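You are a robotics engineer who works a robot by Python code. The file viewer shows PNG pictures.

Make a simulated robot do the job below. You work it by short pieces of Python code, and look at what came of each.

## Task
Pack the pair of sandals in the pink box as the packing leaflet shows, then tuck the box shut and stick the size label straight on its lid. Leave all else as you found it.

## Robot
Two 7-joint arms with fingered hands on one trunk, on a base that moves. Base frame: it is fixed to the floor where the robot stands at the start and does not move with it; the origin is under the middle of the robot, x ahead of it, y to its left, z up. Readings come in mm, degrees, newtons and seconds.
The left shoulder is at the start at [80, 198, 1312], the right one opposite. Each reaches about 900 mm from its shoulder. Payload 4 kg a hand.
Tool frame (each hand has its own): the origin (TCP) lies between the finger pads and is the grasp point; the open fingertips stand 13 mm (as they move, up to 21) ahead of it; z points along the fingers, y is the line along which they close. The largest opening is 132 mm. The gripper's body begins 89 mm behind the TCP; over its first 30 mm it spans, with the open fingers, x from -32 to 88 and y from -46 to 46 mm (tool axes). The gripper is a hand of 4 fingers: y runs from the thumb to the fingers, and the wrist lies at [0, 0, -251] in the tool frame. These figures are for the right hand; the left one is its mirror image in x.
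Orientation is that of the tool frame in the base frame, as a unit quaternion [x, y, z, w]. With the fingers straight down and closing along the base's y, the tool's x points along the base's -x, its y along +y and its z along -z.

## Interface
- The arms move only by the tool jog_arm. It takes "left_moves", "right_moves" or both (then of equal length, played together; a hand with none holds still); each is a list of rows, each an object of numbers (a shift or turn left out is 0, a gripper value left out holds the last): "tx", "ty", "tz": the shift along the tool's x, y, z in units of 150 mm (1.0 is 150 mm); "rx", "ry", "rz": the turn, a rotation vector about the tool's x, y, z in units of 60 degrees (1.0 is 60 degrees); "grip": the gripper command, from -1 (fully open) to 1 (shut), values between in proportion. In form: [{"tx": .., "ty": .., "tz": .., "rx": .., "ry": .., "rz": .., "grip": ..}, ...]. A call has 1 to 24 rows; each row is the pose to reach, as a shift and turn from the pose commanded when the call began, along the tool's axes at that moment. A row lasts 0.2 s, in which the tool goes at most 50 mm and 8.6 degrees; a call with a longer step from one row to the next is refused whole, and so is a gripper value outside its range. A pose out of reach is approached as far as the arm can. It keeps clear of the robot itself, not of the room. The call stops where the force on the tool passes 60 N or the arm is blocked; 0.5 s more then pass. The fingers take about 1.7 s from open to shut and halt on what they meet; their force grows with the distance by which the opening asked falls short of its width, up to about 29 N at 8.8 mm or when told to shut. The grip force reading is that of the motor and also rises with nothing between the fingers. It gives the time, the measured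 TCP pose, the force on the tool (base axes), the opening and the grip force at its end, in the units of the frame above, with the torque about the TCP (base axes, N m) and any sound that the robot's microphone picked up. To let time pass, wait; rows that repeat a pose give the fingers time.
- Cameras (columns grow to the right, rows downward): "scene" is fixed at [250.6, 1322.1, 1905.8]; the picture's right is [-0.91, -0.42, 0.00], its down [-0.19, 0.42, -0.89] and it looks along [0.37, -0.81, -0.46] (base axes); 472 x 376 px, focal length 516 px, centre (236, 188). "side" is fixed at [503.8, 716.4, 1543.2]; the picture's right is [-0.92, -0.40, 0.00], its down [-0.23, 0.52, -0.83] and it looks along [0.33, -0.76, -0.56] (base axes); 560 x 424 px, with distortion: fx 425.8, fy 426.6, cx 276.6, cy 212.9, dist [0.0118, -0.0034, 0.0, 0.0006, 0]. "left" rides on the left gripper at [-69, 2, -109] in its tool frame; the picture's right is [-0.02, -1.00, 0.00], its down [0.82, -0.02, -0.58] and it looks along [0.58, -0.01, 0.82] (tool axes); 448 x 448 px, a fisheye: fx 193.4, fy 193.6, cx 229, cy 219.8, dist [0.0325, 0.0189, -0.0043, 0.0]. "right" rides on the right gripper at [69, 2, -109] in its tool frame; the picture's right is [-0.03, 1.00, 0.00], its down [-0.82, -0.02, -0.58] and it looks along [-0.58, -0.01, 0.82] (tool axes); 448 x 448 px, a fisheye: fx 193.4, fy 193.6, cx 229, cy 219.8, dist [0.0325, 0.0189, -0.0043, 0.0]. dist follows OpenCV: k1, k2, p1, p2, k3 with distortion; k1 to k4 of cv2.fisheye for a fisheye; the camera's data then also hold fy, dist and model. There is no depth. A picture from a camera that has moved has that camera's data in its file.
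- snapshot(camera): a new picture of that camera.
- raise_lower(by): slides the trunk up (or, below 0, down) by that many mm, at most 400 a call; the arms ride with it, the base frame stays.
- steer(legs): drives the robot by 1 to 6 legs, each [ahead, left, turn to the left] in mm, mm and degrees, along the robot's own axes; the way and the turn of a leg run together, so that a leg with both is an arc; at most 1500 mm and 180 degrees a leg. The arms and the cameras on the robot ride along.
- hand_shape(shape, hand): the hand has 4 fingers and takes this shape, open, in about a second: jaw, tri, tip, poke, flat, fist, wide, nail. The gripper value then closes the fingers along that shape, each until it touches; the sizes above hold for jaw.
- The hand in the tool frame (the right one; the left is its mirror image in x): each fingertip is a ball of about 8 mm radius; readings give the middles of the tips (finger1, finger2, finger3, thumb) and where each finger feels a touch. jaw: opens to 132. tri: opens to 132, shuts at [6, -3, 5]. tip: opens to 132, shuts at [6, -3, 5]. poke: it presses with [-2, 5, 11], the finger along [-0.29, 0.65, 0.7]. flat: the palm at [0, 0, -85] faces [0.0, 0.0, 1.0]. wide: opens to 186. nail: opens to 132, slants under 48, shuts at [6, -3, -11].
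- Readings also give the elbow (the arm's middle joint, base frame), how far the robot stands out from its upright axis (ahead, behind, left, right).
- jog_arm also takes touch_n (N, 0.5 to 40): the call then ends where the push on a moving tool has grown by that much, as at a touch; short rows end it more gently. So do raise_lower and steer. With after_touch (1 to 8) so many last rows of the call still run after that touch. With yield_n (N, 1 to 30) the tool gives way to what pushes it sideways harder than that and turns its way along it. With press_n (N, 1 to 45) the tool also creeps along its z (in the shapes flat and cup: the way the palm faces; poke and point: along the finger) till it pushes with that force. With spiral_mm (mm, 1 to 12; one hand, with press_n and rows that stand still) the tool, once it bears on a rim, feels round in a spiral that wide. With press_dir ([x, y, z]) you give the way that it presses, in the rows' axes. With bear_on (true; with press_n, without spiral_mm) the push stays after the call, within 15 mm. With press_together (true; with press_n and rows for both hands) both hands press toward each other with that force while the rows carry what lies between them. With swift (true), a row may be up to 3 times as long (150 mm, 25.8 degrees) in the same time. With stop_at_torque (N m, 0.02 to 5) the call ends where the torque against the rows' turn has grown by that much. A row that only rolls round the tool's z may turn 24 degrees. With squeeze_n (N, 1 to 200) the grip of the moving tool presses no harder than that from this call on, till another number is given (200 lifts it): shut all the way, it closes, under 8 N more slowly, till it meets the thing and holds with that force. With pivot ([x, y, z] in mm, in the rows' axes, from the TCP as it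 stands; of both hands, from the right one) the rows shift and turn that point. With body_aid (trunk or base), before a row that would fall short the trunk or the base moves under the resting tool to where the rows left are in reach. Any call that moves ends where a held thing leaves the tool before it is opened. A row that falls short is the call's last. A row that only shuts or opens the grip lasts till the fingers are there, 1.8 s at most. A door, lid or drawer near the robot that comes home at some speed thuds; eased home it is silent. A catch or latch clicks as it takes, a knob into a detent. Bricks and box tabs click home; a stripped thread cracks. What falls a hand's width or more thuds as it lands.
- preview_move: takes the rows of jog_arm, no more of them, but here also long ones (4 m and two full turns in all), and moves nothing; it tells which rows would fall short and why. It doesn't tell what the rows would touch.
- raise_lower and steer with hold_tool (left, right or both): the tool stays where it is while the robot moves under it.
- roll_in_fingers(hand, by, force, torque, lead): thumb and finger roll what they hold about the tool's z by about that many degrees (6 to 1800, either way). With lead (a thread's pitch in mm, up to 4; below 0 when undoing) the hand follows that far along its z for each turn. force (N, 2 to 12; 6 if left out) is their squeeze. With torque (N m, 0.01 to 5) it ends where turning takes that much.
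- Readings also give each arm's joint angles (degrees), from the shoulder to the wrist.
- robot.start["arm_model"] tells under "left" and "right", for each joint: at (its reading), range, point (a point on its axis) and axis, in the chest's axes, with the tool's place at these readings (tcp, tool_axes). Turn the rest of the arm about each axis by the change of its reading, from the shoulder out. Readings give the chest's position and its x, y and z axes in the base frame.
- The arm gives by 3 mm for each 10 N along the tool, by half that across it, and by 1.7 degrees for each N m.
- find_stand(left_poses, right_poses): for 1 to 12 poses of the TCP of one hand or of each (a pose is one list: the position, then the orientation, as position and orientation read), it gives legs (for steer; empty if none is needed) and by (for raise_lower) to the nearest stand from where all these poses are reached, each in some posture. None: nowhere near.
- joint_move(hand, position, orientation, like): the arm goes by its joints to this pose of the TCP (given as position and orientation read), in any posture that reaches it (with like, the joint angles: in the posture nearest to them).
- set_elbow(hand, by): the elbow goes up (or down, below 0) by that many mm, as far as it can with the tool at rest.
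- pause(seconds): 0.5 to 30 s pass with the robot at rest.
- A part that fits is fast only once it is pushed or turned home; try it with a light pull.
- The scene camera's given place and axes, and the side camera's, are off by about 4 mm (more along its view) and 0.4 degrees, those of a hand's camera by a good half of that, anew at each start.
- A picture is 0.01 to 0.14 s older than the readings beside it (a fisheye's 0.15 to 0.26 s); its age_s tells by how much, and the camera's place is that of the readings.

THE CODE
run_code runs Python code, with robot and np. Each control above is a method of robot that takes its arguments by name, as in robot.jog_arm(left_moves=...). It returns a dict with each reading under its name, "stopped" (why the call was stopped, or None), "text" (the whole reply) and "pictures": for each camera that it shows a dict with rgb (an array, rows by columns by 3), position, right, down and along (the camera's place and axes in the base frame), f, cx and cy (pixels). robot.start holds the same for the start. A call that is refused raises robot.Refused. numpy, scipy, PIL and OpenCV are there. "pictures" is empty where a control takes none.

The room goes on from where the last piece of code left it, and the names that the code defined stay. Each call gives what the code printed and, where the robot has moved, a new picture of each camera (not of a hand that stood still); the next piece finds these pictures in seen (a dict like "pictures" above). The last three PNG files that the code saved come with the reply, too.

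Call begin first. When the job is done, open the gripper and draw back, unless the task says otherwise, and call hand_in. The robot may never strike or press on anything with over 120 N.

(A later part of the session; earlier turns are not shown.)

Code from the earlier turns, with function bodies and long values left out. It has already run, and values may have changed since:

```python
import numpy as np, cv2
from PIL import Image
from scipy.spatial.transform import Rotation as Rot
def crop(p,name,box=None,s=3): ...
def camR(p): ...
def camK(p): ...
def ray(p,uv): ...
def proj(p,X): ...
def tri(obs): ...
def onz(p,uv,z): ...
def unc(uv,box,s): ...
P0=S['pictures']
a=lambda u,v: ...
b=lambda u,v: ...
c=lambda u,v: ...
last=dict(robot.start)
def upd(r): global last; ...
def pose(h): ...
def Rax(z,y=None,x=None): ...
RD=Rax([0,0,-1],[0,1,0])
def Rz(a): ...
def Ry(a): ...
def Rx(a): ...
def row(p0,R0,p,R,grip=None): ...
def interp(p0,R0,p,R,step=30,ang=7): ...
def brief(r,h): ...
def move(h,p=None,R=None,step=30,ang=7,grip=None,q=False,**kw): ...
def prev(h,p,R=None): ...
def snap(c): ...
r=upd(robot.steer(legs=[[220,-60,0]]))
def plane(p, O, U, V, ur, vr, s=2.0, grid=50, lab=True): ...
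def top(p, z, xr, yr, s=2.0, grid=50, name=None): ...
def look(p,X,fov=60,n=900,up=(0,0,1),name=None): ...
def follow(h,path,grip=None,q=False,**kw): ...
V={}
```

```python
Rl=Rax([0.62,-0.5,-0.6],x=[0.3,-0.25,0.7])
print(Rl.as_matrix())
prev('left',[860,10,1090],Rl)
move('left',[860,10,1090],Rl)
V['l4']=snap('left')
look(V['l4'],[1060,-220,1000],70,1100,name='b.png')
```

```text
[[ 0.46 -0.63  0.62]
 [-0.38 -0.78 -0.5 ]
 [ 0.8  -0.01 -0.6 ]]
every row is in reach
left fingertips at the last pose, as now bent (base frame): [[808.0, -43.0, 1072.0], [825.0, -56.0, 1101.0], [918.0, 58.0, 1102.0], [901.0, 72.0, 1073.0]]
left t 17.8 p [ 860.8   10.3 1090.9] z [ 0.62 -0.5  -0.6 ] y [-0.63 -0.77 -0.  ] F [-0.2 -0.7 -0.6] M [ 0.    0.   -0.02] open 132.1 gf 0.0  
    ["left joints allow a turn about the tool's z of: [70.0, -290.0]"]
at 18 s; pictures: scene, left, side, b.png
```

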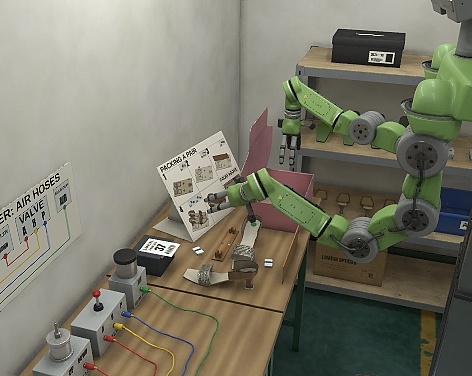

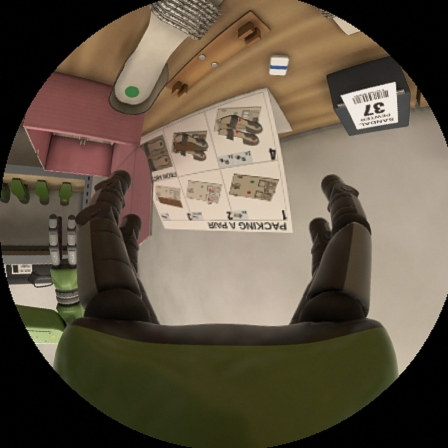

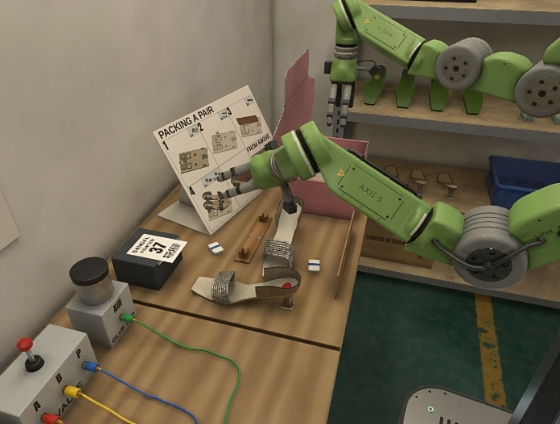

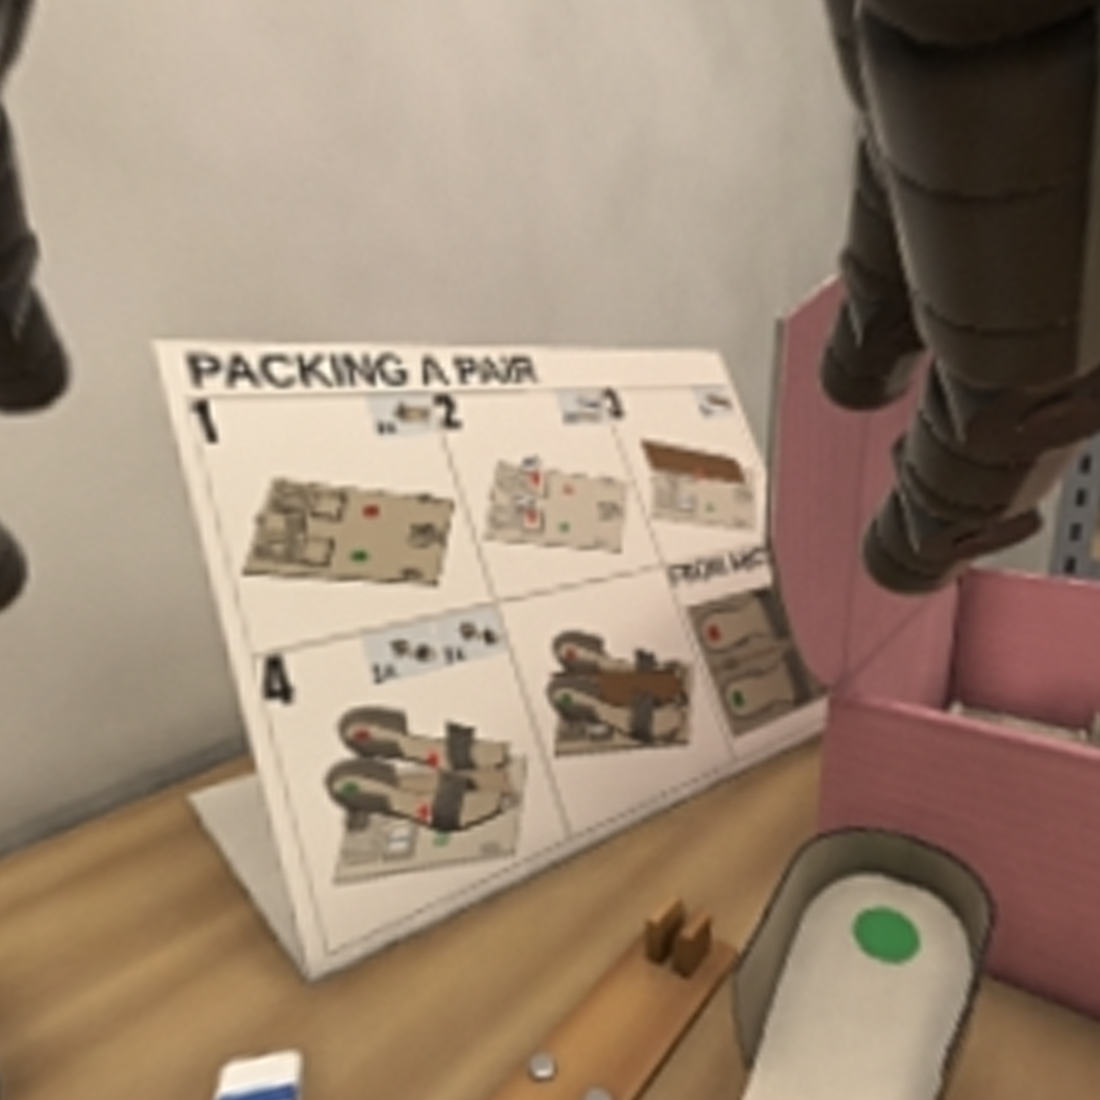

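```python
def lookuv(p,X,fov,n,uv,up=(0,0,1)):
    o=np.array(p['position']);d=np.array(X,float)-o;D=np.linalg.norm(d);d/=D
    U=np.cross(d,up);U/=np.linalg.norm(U);Vv=np.cross(d,U);h=D*np.tan(np.radians(fov/2))
    Q=np.array(X)+U*(-h+(uv[0]+.5)*2*h/n)+Vv*(-h+(uv[1]+.5)*2*h/n)
    return (p,proj(p,Q))
l4=lambda u,v:lookuv(V['l4'],[1060,-220,1000],70,1100,(u,v))
l3=lambda u,v:lookuv(V['l3'],[1090,-170,970],60,900,(u,v))
T={}
for n,o in dict(TL=[a(212,368),l4(154,341)],TR=[a(591,180),l4(718,351)],BL=[a(443,779),l4(310,980),l3(338,805)],wingLtip=[a(693,385),l4(778,320),(V['r2'],(412,295))],hingeL=[a(735,543),l4(832,692),(V['r2'],(322,221))],
   wingRtip=[a(858,155),(V['r2'],(62,304))],FLtop=[a(1030,588),(V['r2'],(350,102))],FRtop=[a(1075,405),(V['r2'],(122,103))],BRtop=[a(828,380),(V['r2'],(147,233))]).items():
    T[n],e=tri(o);print(n,T[n],e)
```

```text
TL [1179.51  -63.17 1113.76] [1.49 1.49]
TR [1132.   -493.11 1113.59] [1.4 1.4]
BL [1025.23  -42.63  854.03] [3.81 3.29 1.63]
wingLtip [ 887.59 -145.01 1119.25] [3.38 5.28 2.89]
hingeL [ 893.95 -231.29  962.6 ] [6.56 3.08 5.79]
wingRtip [ 947.09 -604.64 1123.19] [1.17 1.17]
FLtop [ 697.74 -256.81  966.61] [1.52 1.52]
FRtop [ 735.43 -539.79  971.09] [0.83 0.83]
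BRtop [ 938.87 -525.19  964.81] [2.88 2.88]
at 18 s; pictures: none, as the robot has not moved
```

```python
LU=T['TR']-T['TL'];LW=np.linalg.norm(LU);LU/=LW
LV=T['BL']-T['TL'];LV-=LU*(LV@LU);LH=np.linalg.norm(LV);LV/=LH
LN=np.cross(LV,LU);print(LW,LH,LN)
Rl=Rax([0.62,-0.42,-0.66],x=[0.3,-0.2,0.7])
prev('left',[1000,-50,1075],Rl)
move('left',[900,20,1085],Rl,q=True)
move('left',[1000,-50,1075],Rl,step=20)
V['l5']=snap('left')
Image.fromarray(plane(V['l5'],T['TL'],LU,LV,(-5,440),(-5,305),3.2)).save('a.png')
```

```text
432.561369232987 302.7757984209524 [-0.85  0.09  0.51]
every row is in reach
left fingertips at the last pose, as now bent (base frame): [[951.0, -107.0, 1057.0], [971.0, -120.0, 1084.0], [1054.0, 3.0, 1084.0], [1034.0, 16.0, 1057.0]]
left t 20.8 p [1000.5  -50.4 1074.9] z [ 0.62 -0.42 -0.66] y [-0.56 -0.83  0.  ] F [ 0.3 -0.4 -0.1] M [ 0.02  0.01 -0.01] open 132.1 gf 0.0  
    ["left joints allow a turn about the tool's z of: [70.0, -280.0]"]
at 21 s; pictures: scene, left, side, a.png
```

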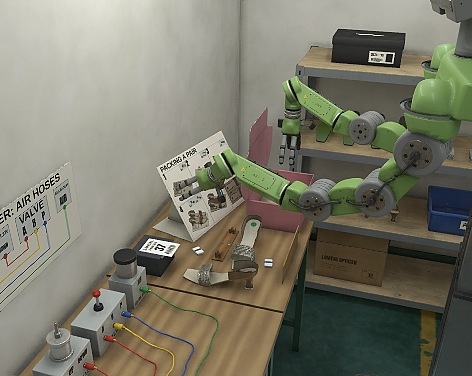

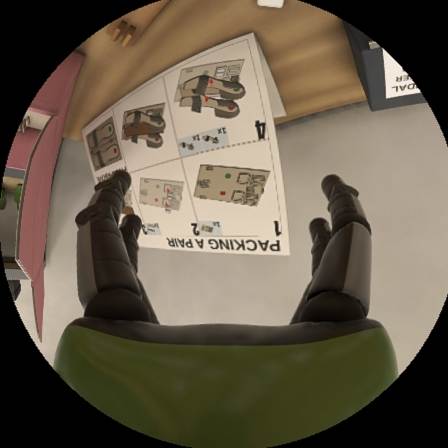

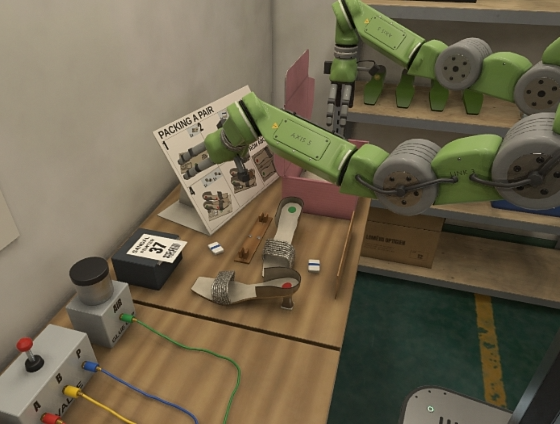

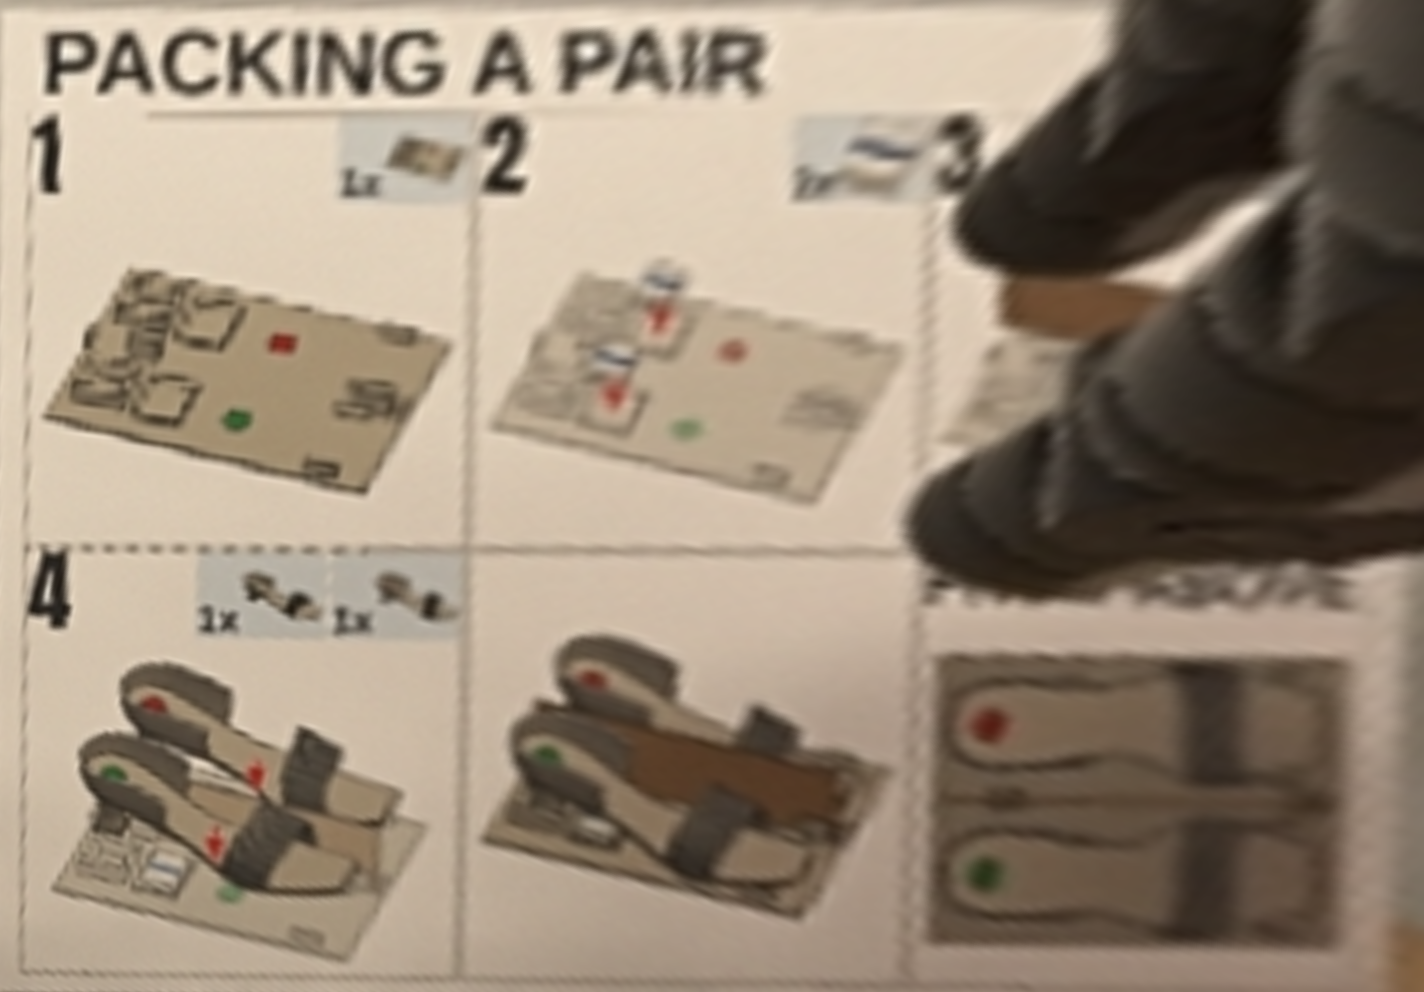

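```python
Rl2=Rz(-18)*Rl
move('left',[1030,-90,1085],Rl2,step=15)
V['l6']=snap('left')
Image.fromarray(plane(V['l6'],T['TL'],LU,LV,(135,440),(20,305),4)).save('a.png')
```

```text
left t 22.8 p [1030.   -90.6 1086.3] z [ 0.46 -0.58 -0.67] y [-0.79 -0.62 -0.  ] F [ 0.7 -0.4 -0.7] M [-0.01 -0.03  0.01] open 132.1 gf 0.1  
    ["left joints allow a turn about the tool's z of: [40.0, -310.0]"]
at 23 s; pictures: scene, left, side, a.png
```

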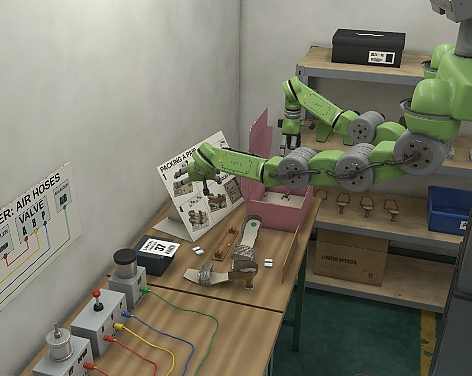

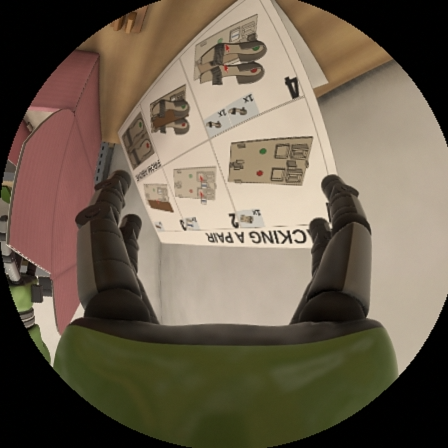

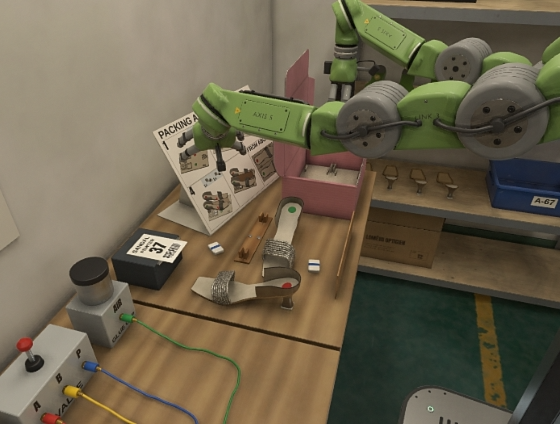

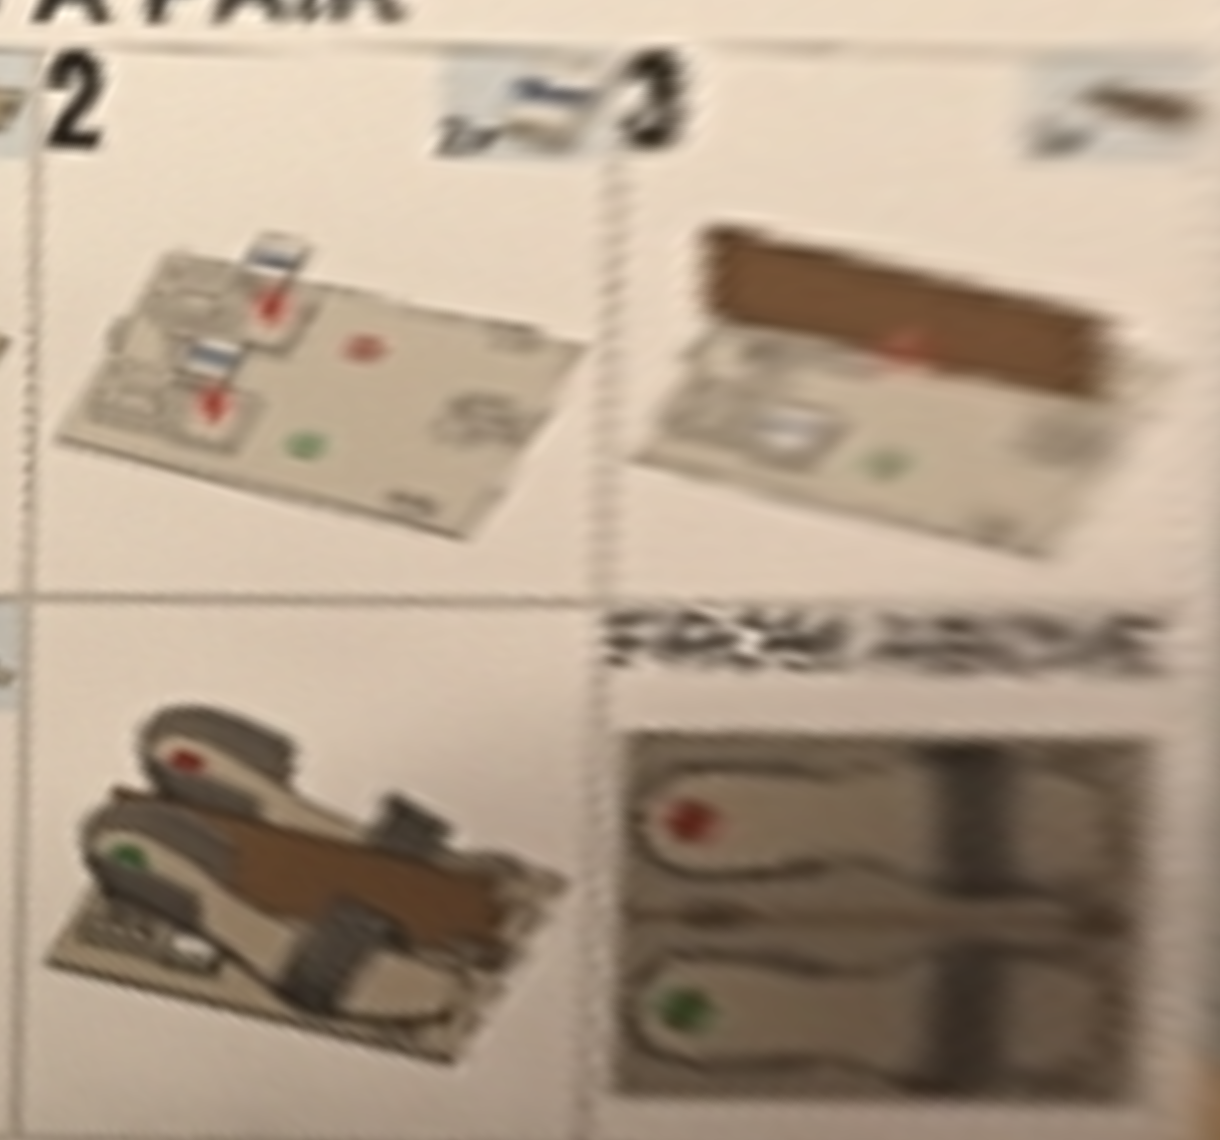

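```python
move('left',[900,40,1090],Rl,q=True)
RDL=Rz(-180)*RD
move('left',[840,110,1080],RDL,q=True)
for n,p in dict(l7=[1020,125,1040],l8=[880,130,1020],l9=[780,10,1020],l10=[720,-30,1000]).items():
    move('left',p,Rz(5)*RDL)
    V[n]=snap('left')
ims=[V[n]['rgb'][::-1,::-1] for n in('l7','l8','l9','l10')]
crop(np.vstack([np.hstack(ims[:2]),np.hstack(ims[2:])]),'a.png',None,1.6)
```

```text
left t 29.4 p [ 941.8  118.3 1057. ] z [ 0.  0. -1.] y [ 0.04 -1.    0.  ] F [-0.2  0.2 -0.6] M [-0.01  0.01 -0.01] open 132.1 gf 0.1  
    ['left hand out of reach, approached as far as the arm can: row 4 (row 4: the arm is stretched; short by 4.0 mm and 0.0 degrees)', "left joints allow a turn about the tool's z of: [120.0, -220.0]"]
left t 30.6 p [ 878.   130.6 1020.2] z [ 0. -0. -1.] y [ 0.09 -1.    0.  ] F [ 0.   0.1 -0.1] M [0.   0.02 0.01] open 132.1 gf 0.0  
    ["left joints allow a turn about the tool's z of: [130.0, -220.0]"]
left t 33.0 p [ 779.    10.4 1020. ] z [ 0. -0. -1.] y [ 0.09 -1.    0.  ] F [ 0.  -0.1 -0.3] M [ 0.    0.   -0.03] open 132.1 gf 0.1  
    ["left joints allow a turn about the tool's z of: [170.0, -200.0]"]
left t 34.2 p [721.7 -30.9 999.8] z [-0.    0.01 -1.  ] y [ 0.09 -1.   -0.01] F [-0.1 -0.4 -0.4] M [ 0.01  0.01 -0.01] open 132.1 gf 0.1  
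    ["left joints allow a turn about the tool's z of: [180.0, -190.0]"]
at 34 s; pictures: scene, left, side, a.png
```

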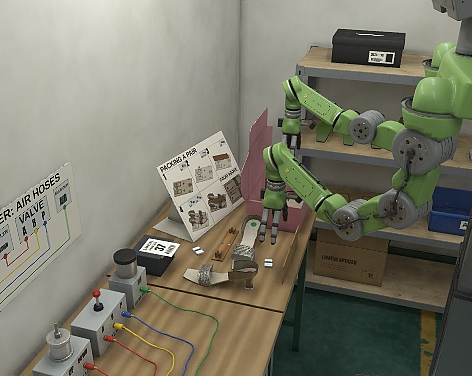

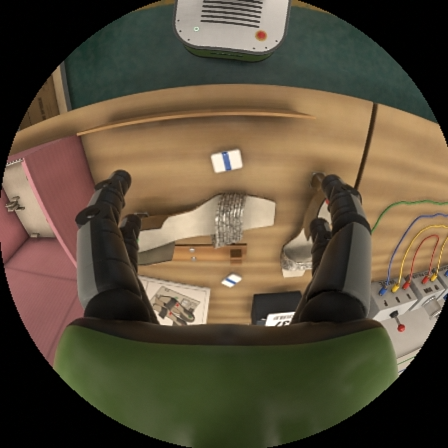

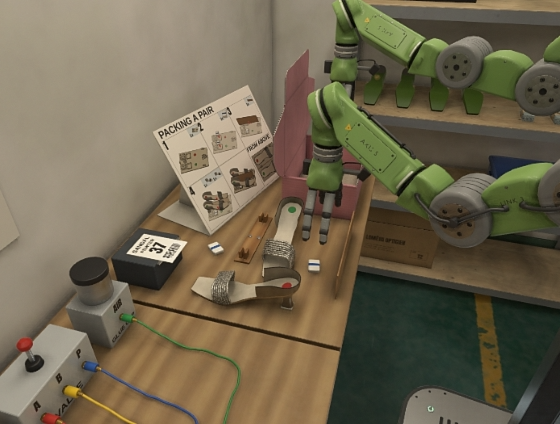

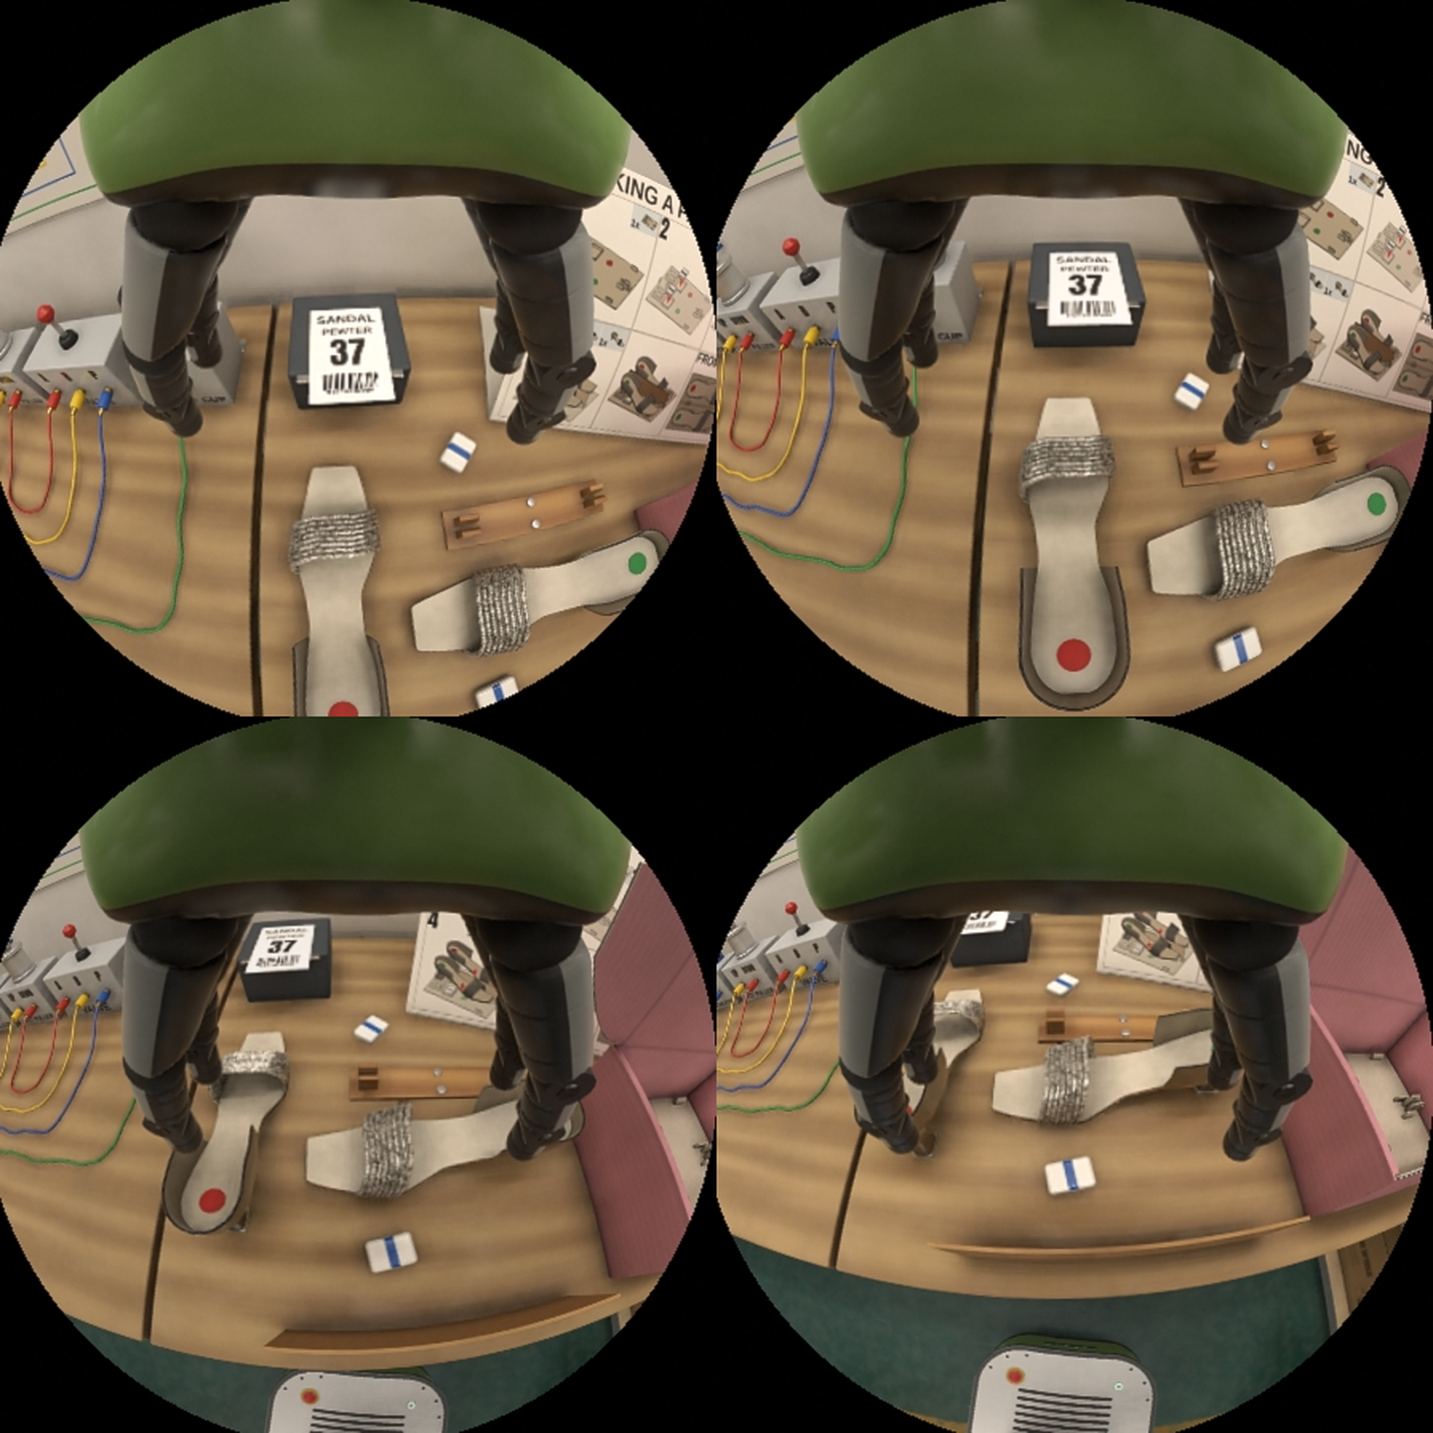

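```python
move('left',[760,60,1060],Rz(-40)*RDL); V['l11']=snap('left')
move('left',[760,90,1060],Rz(50)*RDL); V['l12']=snap('left')
move('left',[720,220,1080],RDL,q=True)
for n,(p,yaw) in dict(r3=([820,-390,1010],7),r4=([815,-340,990],7),r5=([800,-400,1020],97),r6=([800,-400,1020],-83),r7=([825,-440,990],7)).items():
    if n in('r6','r7'): move('right',[800,-400,1020],Rz(7)*RD,q=True)
    move('right',p,Rz(yaw)*RD)
    V[n]=snap('right')
ims=[V[n]['rgb'][::-1,::-1] for n in('r3','r4','r5','r6')]
crop(np.vstack([np.hstack(ims[:2]),np.hstack(ims[2:])]),'a.png',None,1.6)
```

```text
left t 36.1 p [ 758.1   59.5 1059.4] z [-0.   -0.01 -1.  ] y [-0.64 -0.76  0.01] F [-0.1 -0.7 -0.8] M [-0.01 -0.01 -0.02] open 132.1 gf 0.0  
    ["left joints allow a turn about the tool's z of: [120.0, -250.0]"]
left t 39.1 p [ 761.1   91.4 1060.8] z [ 0.  0. -1.] y [ 0.77 -0.64 -0.  ] F [ 0.9 -1.1  0. ] M [-0.02  0.02 -0.02] open 132.1 gf 0.0  
    ["left joints allow a turn about the tool's z of: [210.0, -160.0]"]
right t 43.5 p [ 817.5 -388.5 1008.9] z [-0.  0. -1.] y [-0.12  0.99  0.  ] F [-0.4  0.1 -0.6] M [-0.02 -0.04  0.02] open 132.1 gf 0.0  
    ["right joints allow a turn about the tool's z of: [150.0, -200.0]"]
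right t 44.5 p [ 815.  -340.7  989.7] z [ 0. -0. -1.] y [-0.12  0.99 -0.  ] F [ 0.3 -1.1 -0.9] M [0.   0.   0.03] open 132.1 gf 0.1  
    ["right joints allow a turn about the tool's z of: [150.0, -210.0]"]
right t 47.4 p [ 800.9 -399.5 1021.1] z [-0.01  0.   -1.  ] y [-0.99 -0.13  0.01] F [-0.1  0.4 -0.1] M [-0.03  0.03  0.02] open 132.1 gf 0.2  
    ["right joints allow a turn about the tool's z of: [250.0, -110.0]"]
right t 53.3 p [ 799.3 -401.9 1021. ] z [ 0. -0. -1.] y [ 0.99  0.12 -0.  ] F [ 0.8 -0.1  0.5] M [0.01 0.04 0.  ] open 132.1 gf 0.0  
    ["right joints allow a turn about the tool's z of: [70.0, -290.0]"]
right t 57.9 p [ 825.7 -438.7  990.1] z [-0. -0. -1.] y [-0.12  0.99 -0.  ] F [-0.1  0.5 -0.3] M [ 0.   -0.03 -0.02] open 132.1 gf 0.0  
    ["right joints allow a turn about the tool's z of: [150.0, -200.0]"]
at 58 s; pictures: scene, right, left, side, a.png
```

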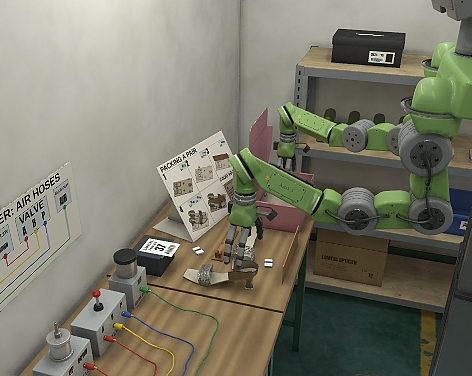

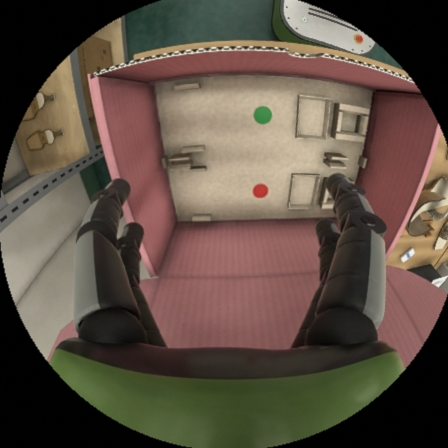

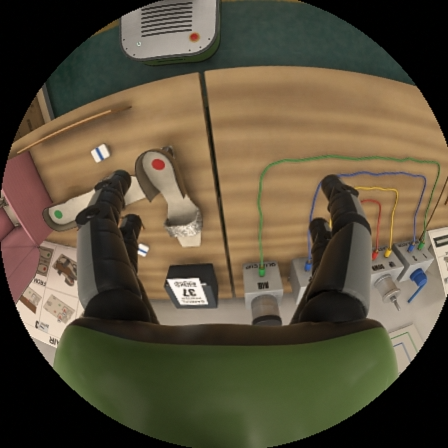

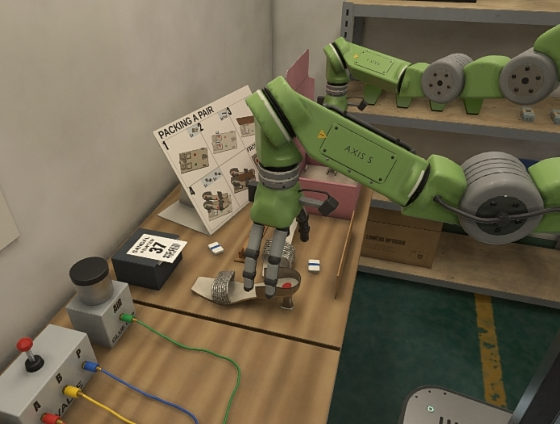

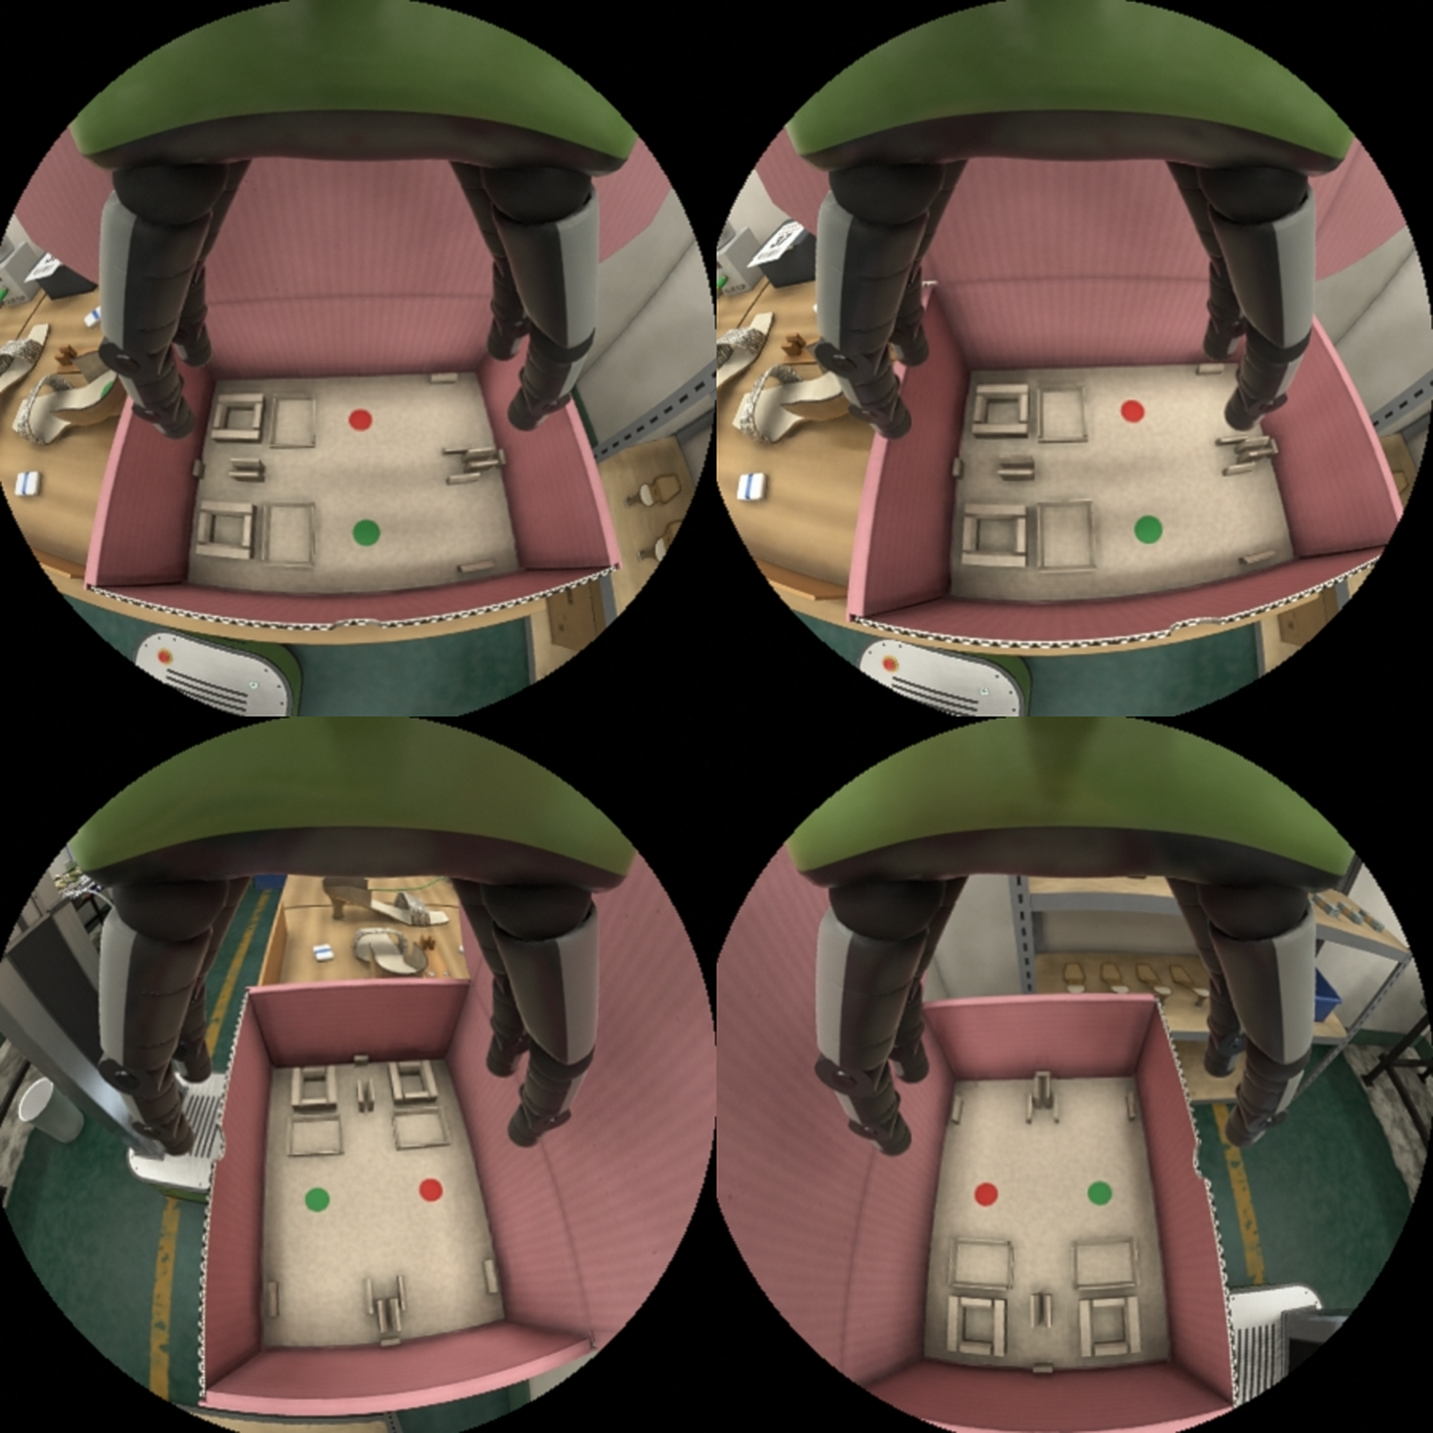

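```python
from scipy.optimize import least_squares
from scipy import ndimage as ndi
def score(rgb,kind):
    f=rgb.astype(float);R,G,B=f[...,0],f[...,1],f[...,2];s=R+G+B+1
    if kind=='r': return np.clip(((R-G)/s-0.10)/0.2,0,1)
    if kind=='g': return np.clip(((G-R)/s-0.02)/0.12,0,1)*(G>70)
    if kind=='b': return np.clip(((B-R)/s-0.03)/0.12,0,1)
def blob(p,X,kind,rad=14):
    uv=proj(p,X)
    H,W=p['rgb'].shape[:2]
    if not(8<uv[0]<W-8 and 8<uv[1]<H-8): return None
    sc=score(p['rgb'],kind);lab,n=ndi.label(sc>0.5)
    best=None
    for i in range(1,n+1):
        m=lab==i
        if m.sum()<6 or m.sum()>900: continue
        m2=ndi.binary_dilation(m,iterations=1);w=sc*m2
        cy,cx=ndi.center_of_mass(w);d=np.hypot(cx-uv[0],cy-uv[1])
        if d<rad and(best is None or d<best[0]): best=(d,cx,cy,m.sum())
    return best
pts0=dict(br=([868,-393,864],'r'),bg=([769,-406,864],'g'),sr=([750,112,925],'r'),sg=([838,-160,925],'g'),p1=([732,-28,868],'b'),p2=([977,8,868],'b'))
V['side']=P0['side'];V['scene']=P0['scene'];V['r0']=P0['right']
obs=[]
for vn,p in V.items():
    s=''
    for k,(X,kind) in pts0.items():
        b_=blob(p,X,kind,14 if vn[0]!='s' else 8)
        if b_: obs.append((vn,k,np.array(b_[1:3]))); s+=f' {k}:d{b_[0]:.1f}/n{b_[3]}'
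    print(vn,s)
```

```text
r1  br:d1.1/n47 bg:d1.2/n65 sr:d4.3/n43 sg:d0.4/n85 p1:d0.4/n32
l1  sr:d3.4/n124 p2:d2.0/n19
r2  br:d0.5/n78 bg:d0.6/n107
l2  sr:d6.2/n158 sg:d6.0/n63 p1:d1.2/n41 p2:d1.1/n14
l3  br:d1.4/n14 sr:d4.8/n215 sg:d4.7/n100 p1:d4.5/n18 p2:d1.7/n38
l4  sg:d8.8/n113 p2:d2.9/n44
l5 
l6 
l7  sg:d6.9/n114 p1:d2.7/n51 p2:d1.2/n42
l8  sr:d3.4/n336 sg:d8.5/n117 p1:d1.5/n65 p2:d1.7/n44
l9  sr:d12.6/n188 p1:d3.2/n89 p2:d3.5/n26
l10  p1:d4.9/n81 p2:d4.0/n15
l11  sr:d8.4/n186 sg:d6.7/n62 p1:d2.6/n40 p2:d2.1/n18
l12  br:d7.0/n20 sr:d7.6/n161 sg:d7.0/n137 p1:d2.7/n50
r3  br:d1.4/n143 bg:d1.9/n206 sg:d4.7/n24 p2:d1.8/n9
r4  br:d0.2/n149 bg:d0.9/n228 p1:d2.1/n20
r5  br:d1.5/n152 bg:d2.6/n169
r6  br:d1.7/n154 bg:d2.5/n163
r7  br:d0.8/n162 bg:d1.3/n244
side  sr:d4.4/n48 sg:d3.1/n33 p1:d0.9/n13
scene  sr:d4.4/n9 sg:d6.2/n17 p1:d7.0/n10
r0  p1:d1.0/n13
at 58 s; pictures: none, as the robot has not moved
```

```python
bad={('r1','sr'),('l3','br'),('l12','br'),('r3','sg'),('r3','p2'),('l2','p2'),('l3','p1'),('l2','sg'),('r4','p1'),('l11','sg')}
ob=[o for o in obs if (o[0],o[1]) not in bad and o[0] not in('side','scene')]
def corr(p,c):
    R=camR(p);q=dict(p);q['position']=np.array(p['position'])+R@c[:3];R2=R@Rot.from_rotvec(np.radians(c[3:])).as_matrix()
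    q['right'],q['down'],q['along']=R2.T;return q
names=list(pts0);vns=sorted({o[0] for o in ob})
def res(x):
    C={'r':x[:6],'l':x[6:12]};X=dict(zip(names,x[12:30].reshape(-1,3)));D=dict(zip(vns,x[30:].reshape(-1,6)))
    r=[(proj(corr(V[vn],C[vn[0]]+D[vn]),X[k])-uv)/0.3 for vn,k,uv in ob]
    return np.concatenate(r+[x[:3]/2.5,x[3:6]/.25,x[6:9]/2.5,x[9:12]/.25,(x[30:].reshape(-1,6)/np.array([.6,.6,.6,.08,.08,.08])).ravel()])
x0=np.concatenate([np.zeros(12)]+[np.array(pts0[k][0],float) for k in names]+[np.zeros(6*len(vns))])
sol=least_squares(res,x0,loss='soft_l1');x=sol.x
CAL={'right':x[:6].copy(),'left':x[6:12].copy()};print(CAL)
PT=dict(zip(names,x[12:30].reshape(-1,3)));print(PT)
rr=res(x)[:2*len(ob)].reshape(-1,2)*.3
print(np.sqrt((rr**2).mean()),[(o[0],o[1],r) for o,r in zip(ob,rr) if np.abs(r).max()>.6])
cov=np.linalg.inv(sol.jac.T@sol.jac);print(np.sqrt(np.diag(cov))[:30])
print(dict(zip(vns,x[30:].reshape(-1,6))))
```

```text
{'right': array([ 0.88, -2.67,  6.65,  0.2 , -0.03,  0.04]), 'left': array([ 1.61,  2.9 , -1.01, -0.06,  0.24,  0.21])}
{'br': array([ 869.  , -391.55,  856.62]), 'bg': array([ 770.75, -404.36,  854.39]), 'sr': array([745.56, 111.45, 910.03]), 'sg': array([ 841.96, -158.71,  910.78]), 'p1': array([732.36, -28.92, 861.8 ]), 'p2': array([984.46,   6.04, 860.45])}
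0.3796389833419674 [('l3', 'sg', array([0.79, 0.01])), ('l7', 'p1', array([-0.05, -1.19])), ('l12', 'sg', array([ 0.07, -2.38])), ('r5', 'br', array([-0.11, -0.68])), ('r5', 'bg', array([-0.01,  1.62]))]
[1.06 1.69 1.74 0.24 0.18 0.16 1.03 1.09 0.93 0.15 0.18 0.13 0.75 0.58
 2.59 0.54 0.59 2.59 0.57 0.58 1.49 0.75 0.82 1.24 0.58 0.6  1.47 1.27
 0.92 1.69]
{'l1': array([-0.09, -0.08,  0.12, -0.  , -0.  ,  0.03]), 'l10': array([ 0.57, -0.11,  0.04,  0.02,  0.05, -0.  ]), 'l11': array([-0.16, -0.05, -0.1 , -0.01, -0.01, -0.  ]), 'l12': array([ 0.14, -0.27,  0.03,  0.01, -0.02,  0.21]), 'l2': array([-0.45, -0.01, -0.25,  0.01, -0.05, -0.02]), 'l3': array([-0.13, -0.86,  0.54,  0.05,  0.04, -0.04]), 'l4': array([ 0.28,  0.2 , -0.01, -0.01,  0.02,  0.02]), 'l7': array([ 0.14,  0.34, -0.37,  0.  ,  0.  , -0.01]), 'l8': array([-1.06,  1.73,  0.38, -0.1 , -0.05, -0.04]), 'l9': array([ 0.49,  0.04, -0.35, -0.  ,  0.04, -0.01]), 'r0': array([ 0.01, -0.28,  0.04,  0.03, -0.  , -0.01]), 'r1': array([-0.12, -0.41,  0.01,  0.04, -0.03,  0.02]), 'r2': array([ 0.37, -0.02,  0.04,  0.  ,  0.04,  0.01]), 'r3': array([-1.16,  0.44, -0.08, -0.03, -0.04, -0.02]), 'r4': array([ 0.3 ,  0.23,  0.04, -0.02,  0.02,  0.  ]), 'r5': array([-0.27,  0.07, -0.03, -0.01, -0.03,  0.02]), 'r6': array([ 0.17,  0.25,  0.26, -0.03,  0.02, -0.01]), 'r7': array([ 0.19, -0.47, -0.12,  0.03,  0.02, -0.01])}
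at 58 s; pictures: none, as the robot has not moved
```

```python
def C(p,h): return corr(p,CAL[h])
def draw(p,items,box=None,s=4,name=None):
    im=p['rgb'];H,W=im.shape[:2]
    if box is None: box=(0,0,W,H)
    im=np.array(Image.fromarray(im).crop(box).resize((int((box[2]-box[0])*s),int((box[3]-box[1])*s)),Image.BICUBIC))
    for pts,col in items:
        pts=np.array(pts,float)
        if len(pts)>1:
            pts=np.concatenate([np.linspace(pts[i],pts[i+1],12) for i in range(len(pts)-1)])
        uv=((proj(p,pts)+.5-np.array(box[:2]))*s-.5)
        if len(pts)==1: cv2.drawMarker(im,tuple(int(round(t)) for t in uv[0]),col,cv2.MARKER_CROSS,10,1)
        else: cv2.polylines(im,[np.round(uv*16).astype(np.int32)],False,col,1,cv2.LINE_AA,4)
    if name: Image.fromarray(im).save(name)
    return im
def ball(p,c,r=8):
    d=np.array(c)-p['position'];d/=np.linalg.norm(d);u=np.cross(d,[.3,.5,.8]);u/=np.linalg.norm(u);v=np.cross(d,u)
    t=np.linspace(0,2*np.pi,25)[:,None];return c+r*(np.cos(t)*u+np.sin(t)*v)
out=[]
for h in('right','left'):
    p=snap(h);pp,R=pose(h);tips=pp+R.apply(last[h+'_fingertips'])
    print(R.inv().apply(p['position']-pp),R.inv().apply(C(p,h)['position']-pp))
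    q=C(p,h)
    im1=draw(p,[(ball(p,t),(255,0,0)) for t in tips],(90,160,160,260),7)
    im2=draw(p,[(ball(p,t),(255,0,0)) for t in tips],(295,160,365,260),7)
    for im,bx in((im1,(90,160)),(im2,(295,160))):
        for t in tips:
            uv=(proj(q,ball(q,t))+.5-np.array(bx))*7-.5;cv2.polylines(im,[uv.round().astype(np.int32)],False,(0,255,0),1)
    out.append(np.hstack([im1,im2]))
Image.fromarray(np.vstack(out)).save('a.png')
```

```text
[  69.12    1.42 -108.06] [  67.44    2.26 -101.08]
[ -69.4     1.56 -109.4 ] [ -67.66   -0.1  -111.91]
at 58 s; pictures: a.png
```

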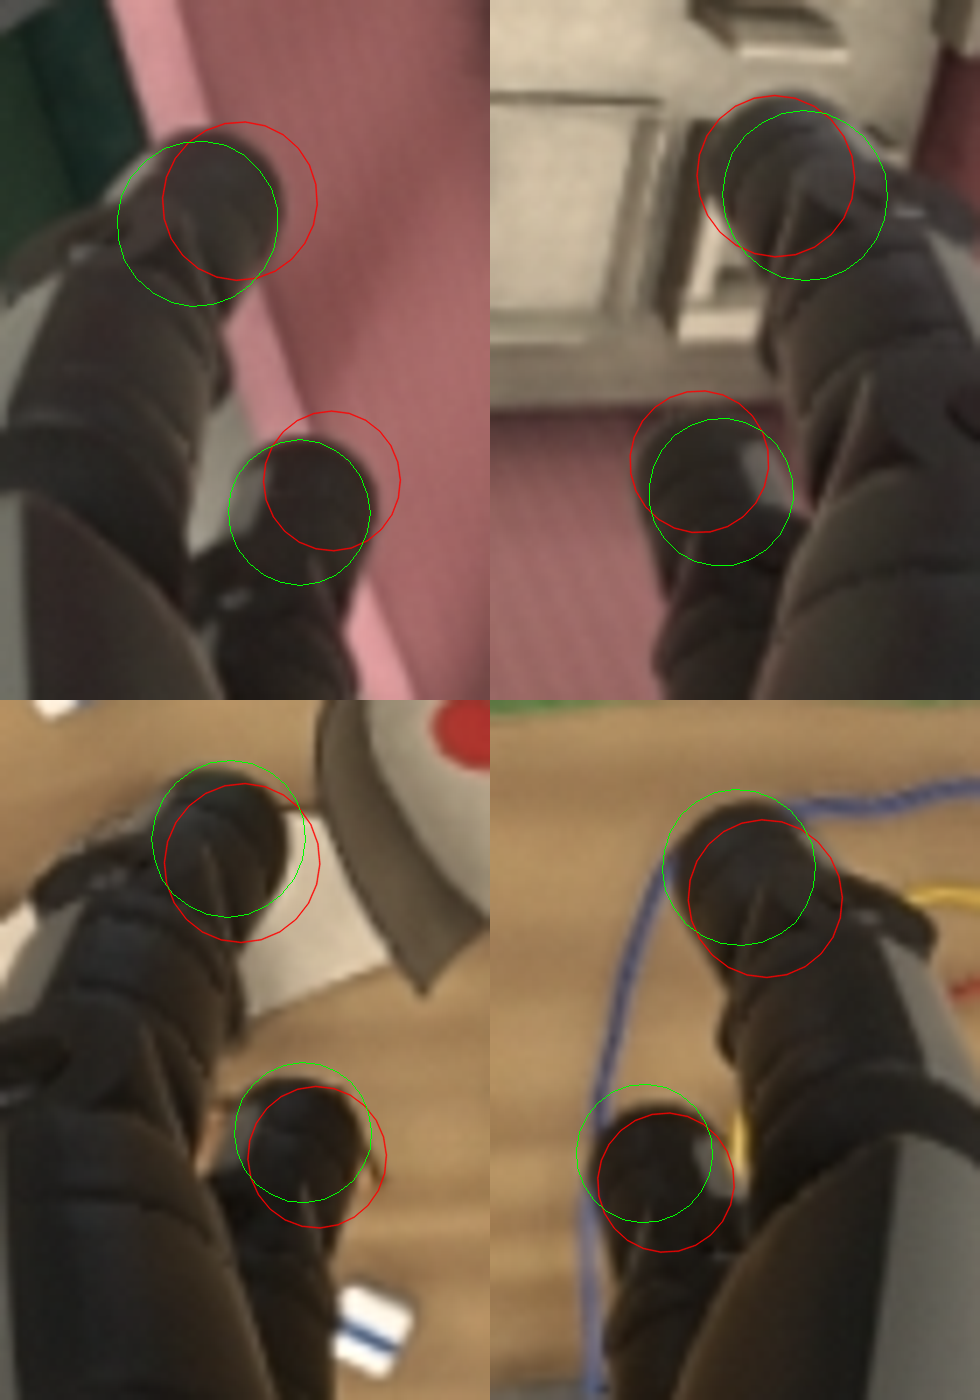

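```python
def snap(c):
    r=upd(robot.snapshot(camera=c)); p=r['pictures'][c]
    if c in('left','right'): p['pose']=pose(c); p['tips']=last[c+'_fingertips']
    return p
TP={h:snap(h) for h in('right','left')}
for h in TP:
    pp,R=TP[h]['pose'];print(R.inv().apply(TP[h]['position']-pp),R.inv().as_matrix()@camR(TP[h]))
tipobs=[]
for h,lst in dict(right=[((18,-74,5),(204,208),90),((-18,-74,5),(307,507),90),((18,74,5),(296,178),295),((-18,74,5),(216,472),295)],
                  left=[((-18,74,5),(218,146),90),((18,74,5),(300,447),90),((-18,-74,5),(258,175),295),((18,-74,5),(170,469),295)]).items():
    pp,R=TP[h]['pose']
    for t,uv,x0_ in lst: tipobs.append((h,pp+R.apply(t),np.array(unc(uv,(x0_,160),7))))
def res2(x):
    Cc={'right':x[:6],'left':x[6:12]}
    return np.concatenate([res(x)]+[(proj(corr(TP[h],Cc[h]),X)-uv)/0.8 for h,X,uv in tipobs])
sol=least_squares(res2,x,loss='soft_l1');x=sol.x
CAL={'right':x[:6].copy(),'left':x[6:12].copy()};print(CAL)
PT=dict(zip(names,x[12:30].reshape(-1,3)));print(PT)
print(res2(x)[-16:]*.8)
DV=dict(zip(vns,x[30:].reshape(-1,6)))
W={n:corr(V[n],CAL['right' if n[0]=='r' else 'left']+DV.get(n,0)) for n in V if n[0] in 'rl'}
def csnap(h): return C(snap(h),h)
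d=PT['br']-PT['bg'];BA=np.degrees(np.arctan2(d[1],d[0]));print(BA,np.linalg.norm(d))
```

```text
[  69.12    1.42 -108.06] [[-0.02 -0.82 -0.58]
 [ 1.   -0.02 -0.01]
 [-0.   -0.58  0.82]]
[ -69.4     1.56 -109.4 ] [[-0.03  0.82  0.58]
 [-1.   -0.02 -0.02]
 [-0.   -0.58  0.82]]
{'right': array([ 1.31, -0.95,  4.97,  0.35, -0.09, -0.03]), 'left': array([ 1.05,  1.75,  0.29, -0.04,  0.22,  0.23])}
{'br': array([ 868.95, -391.56,  858.19]), 'bg': array([ 770.52, -404.42,  856.22]), 'sr': array([745.51, 110.9 , 908.91]), 'sg': array([ 841.81, -158.16,  910.32]), 'p1': array([732.21, -28.93, 861.61]), 'p2': array([983.8 ,   5.64, 859.69])}
[-0.07  0.5  -0.38 -0.52  0.81 -0.13  0.    0.9   0.21  0.07 -0.07 -1.32
 -0.5   0.2  -0.97 -1.12]
7.444545818508563 99.28986413888305
at 58 s; pictures: none, as the robot has not moved
```

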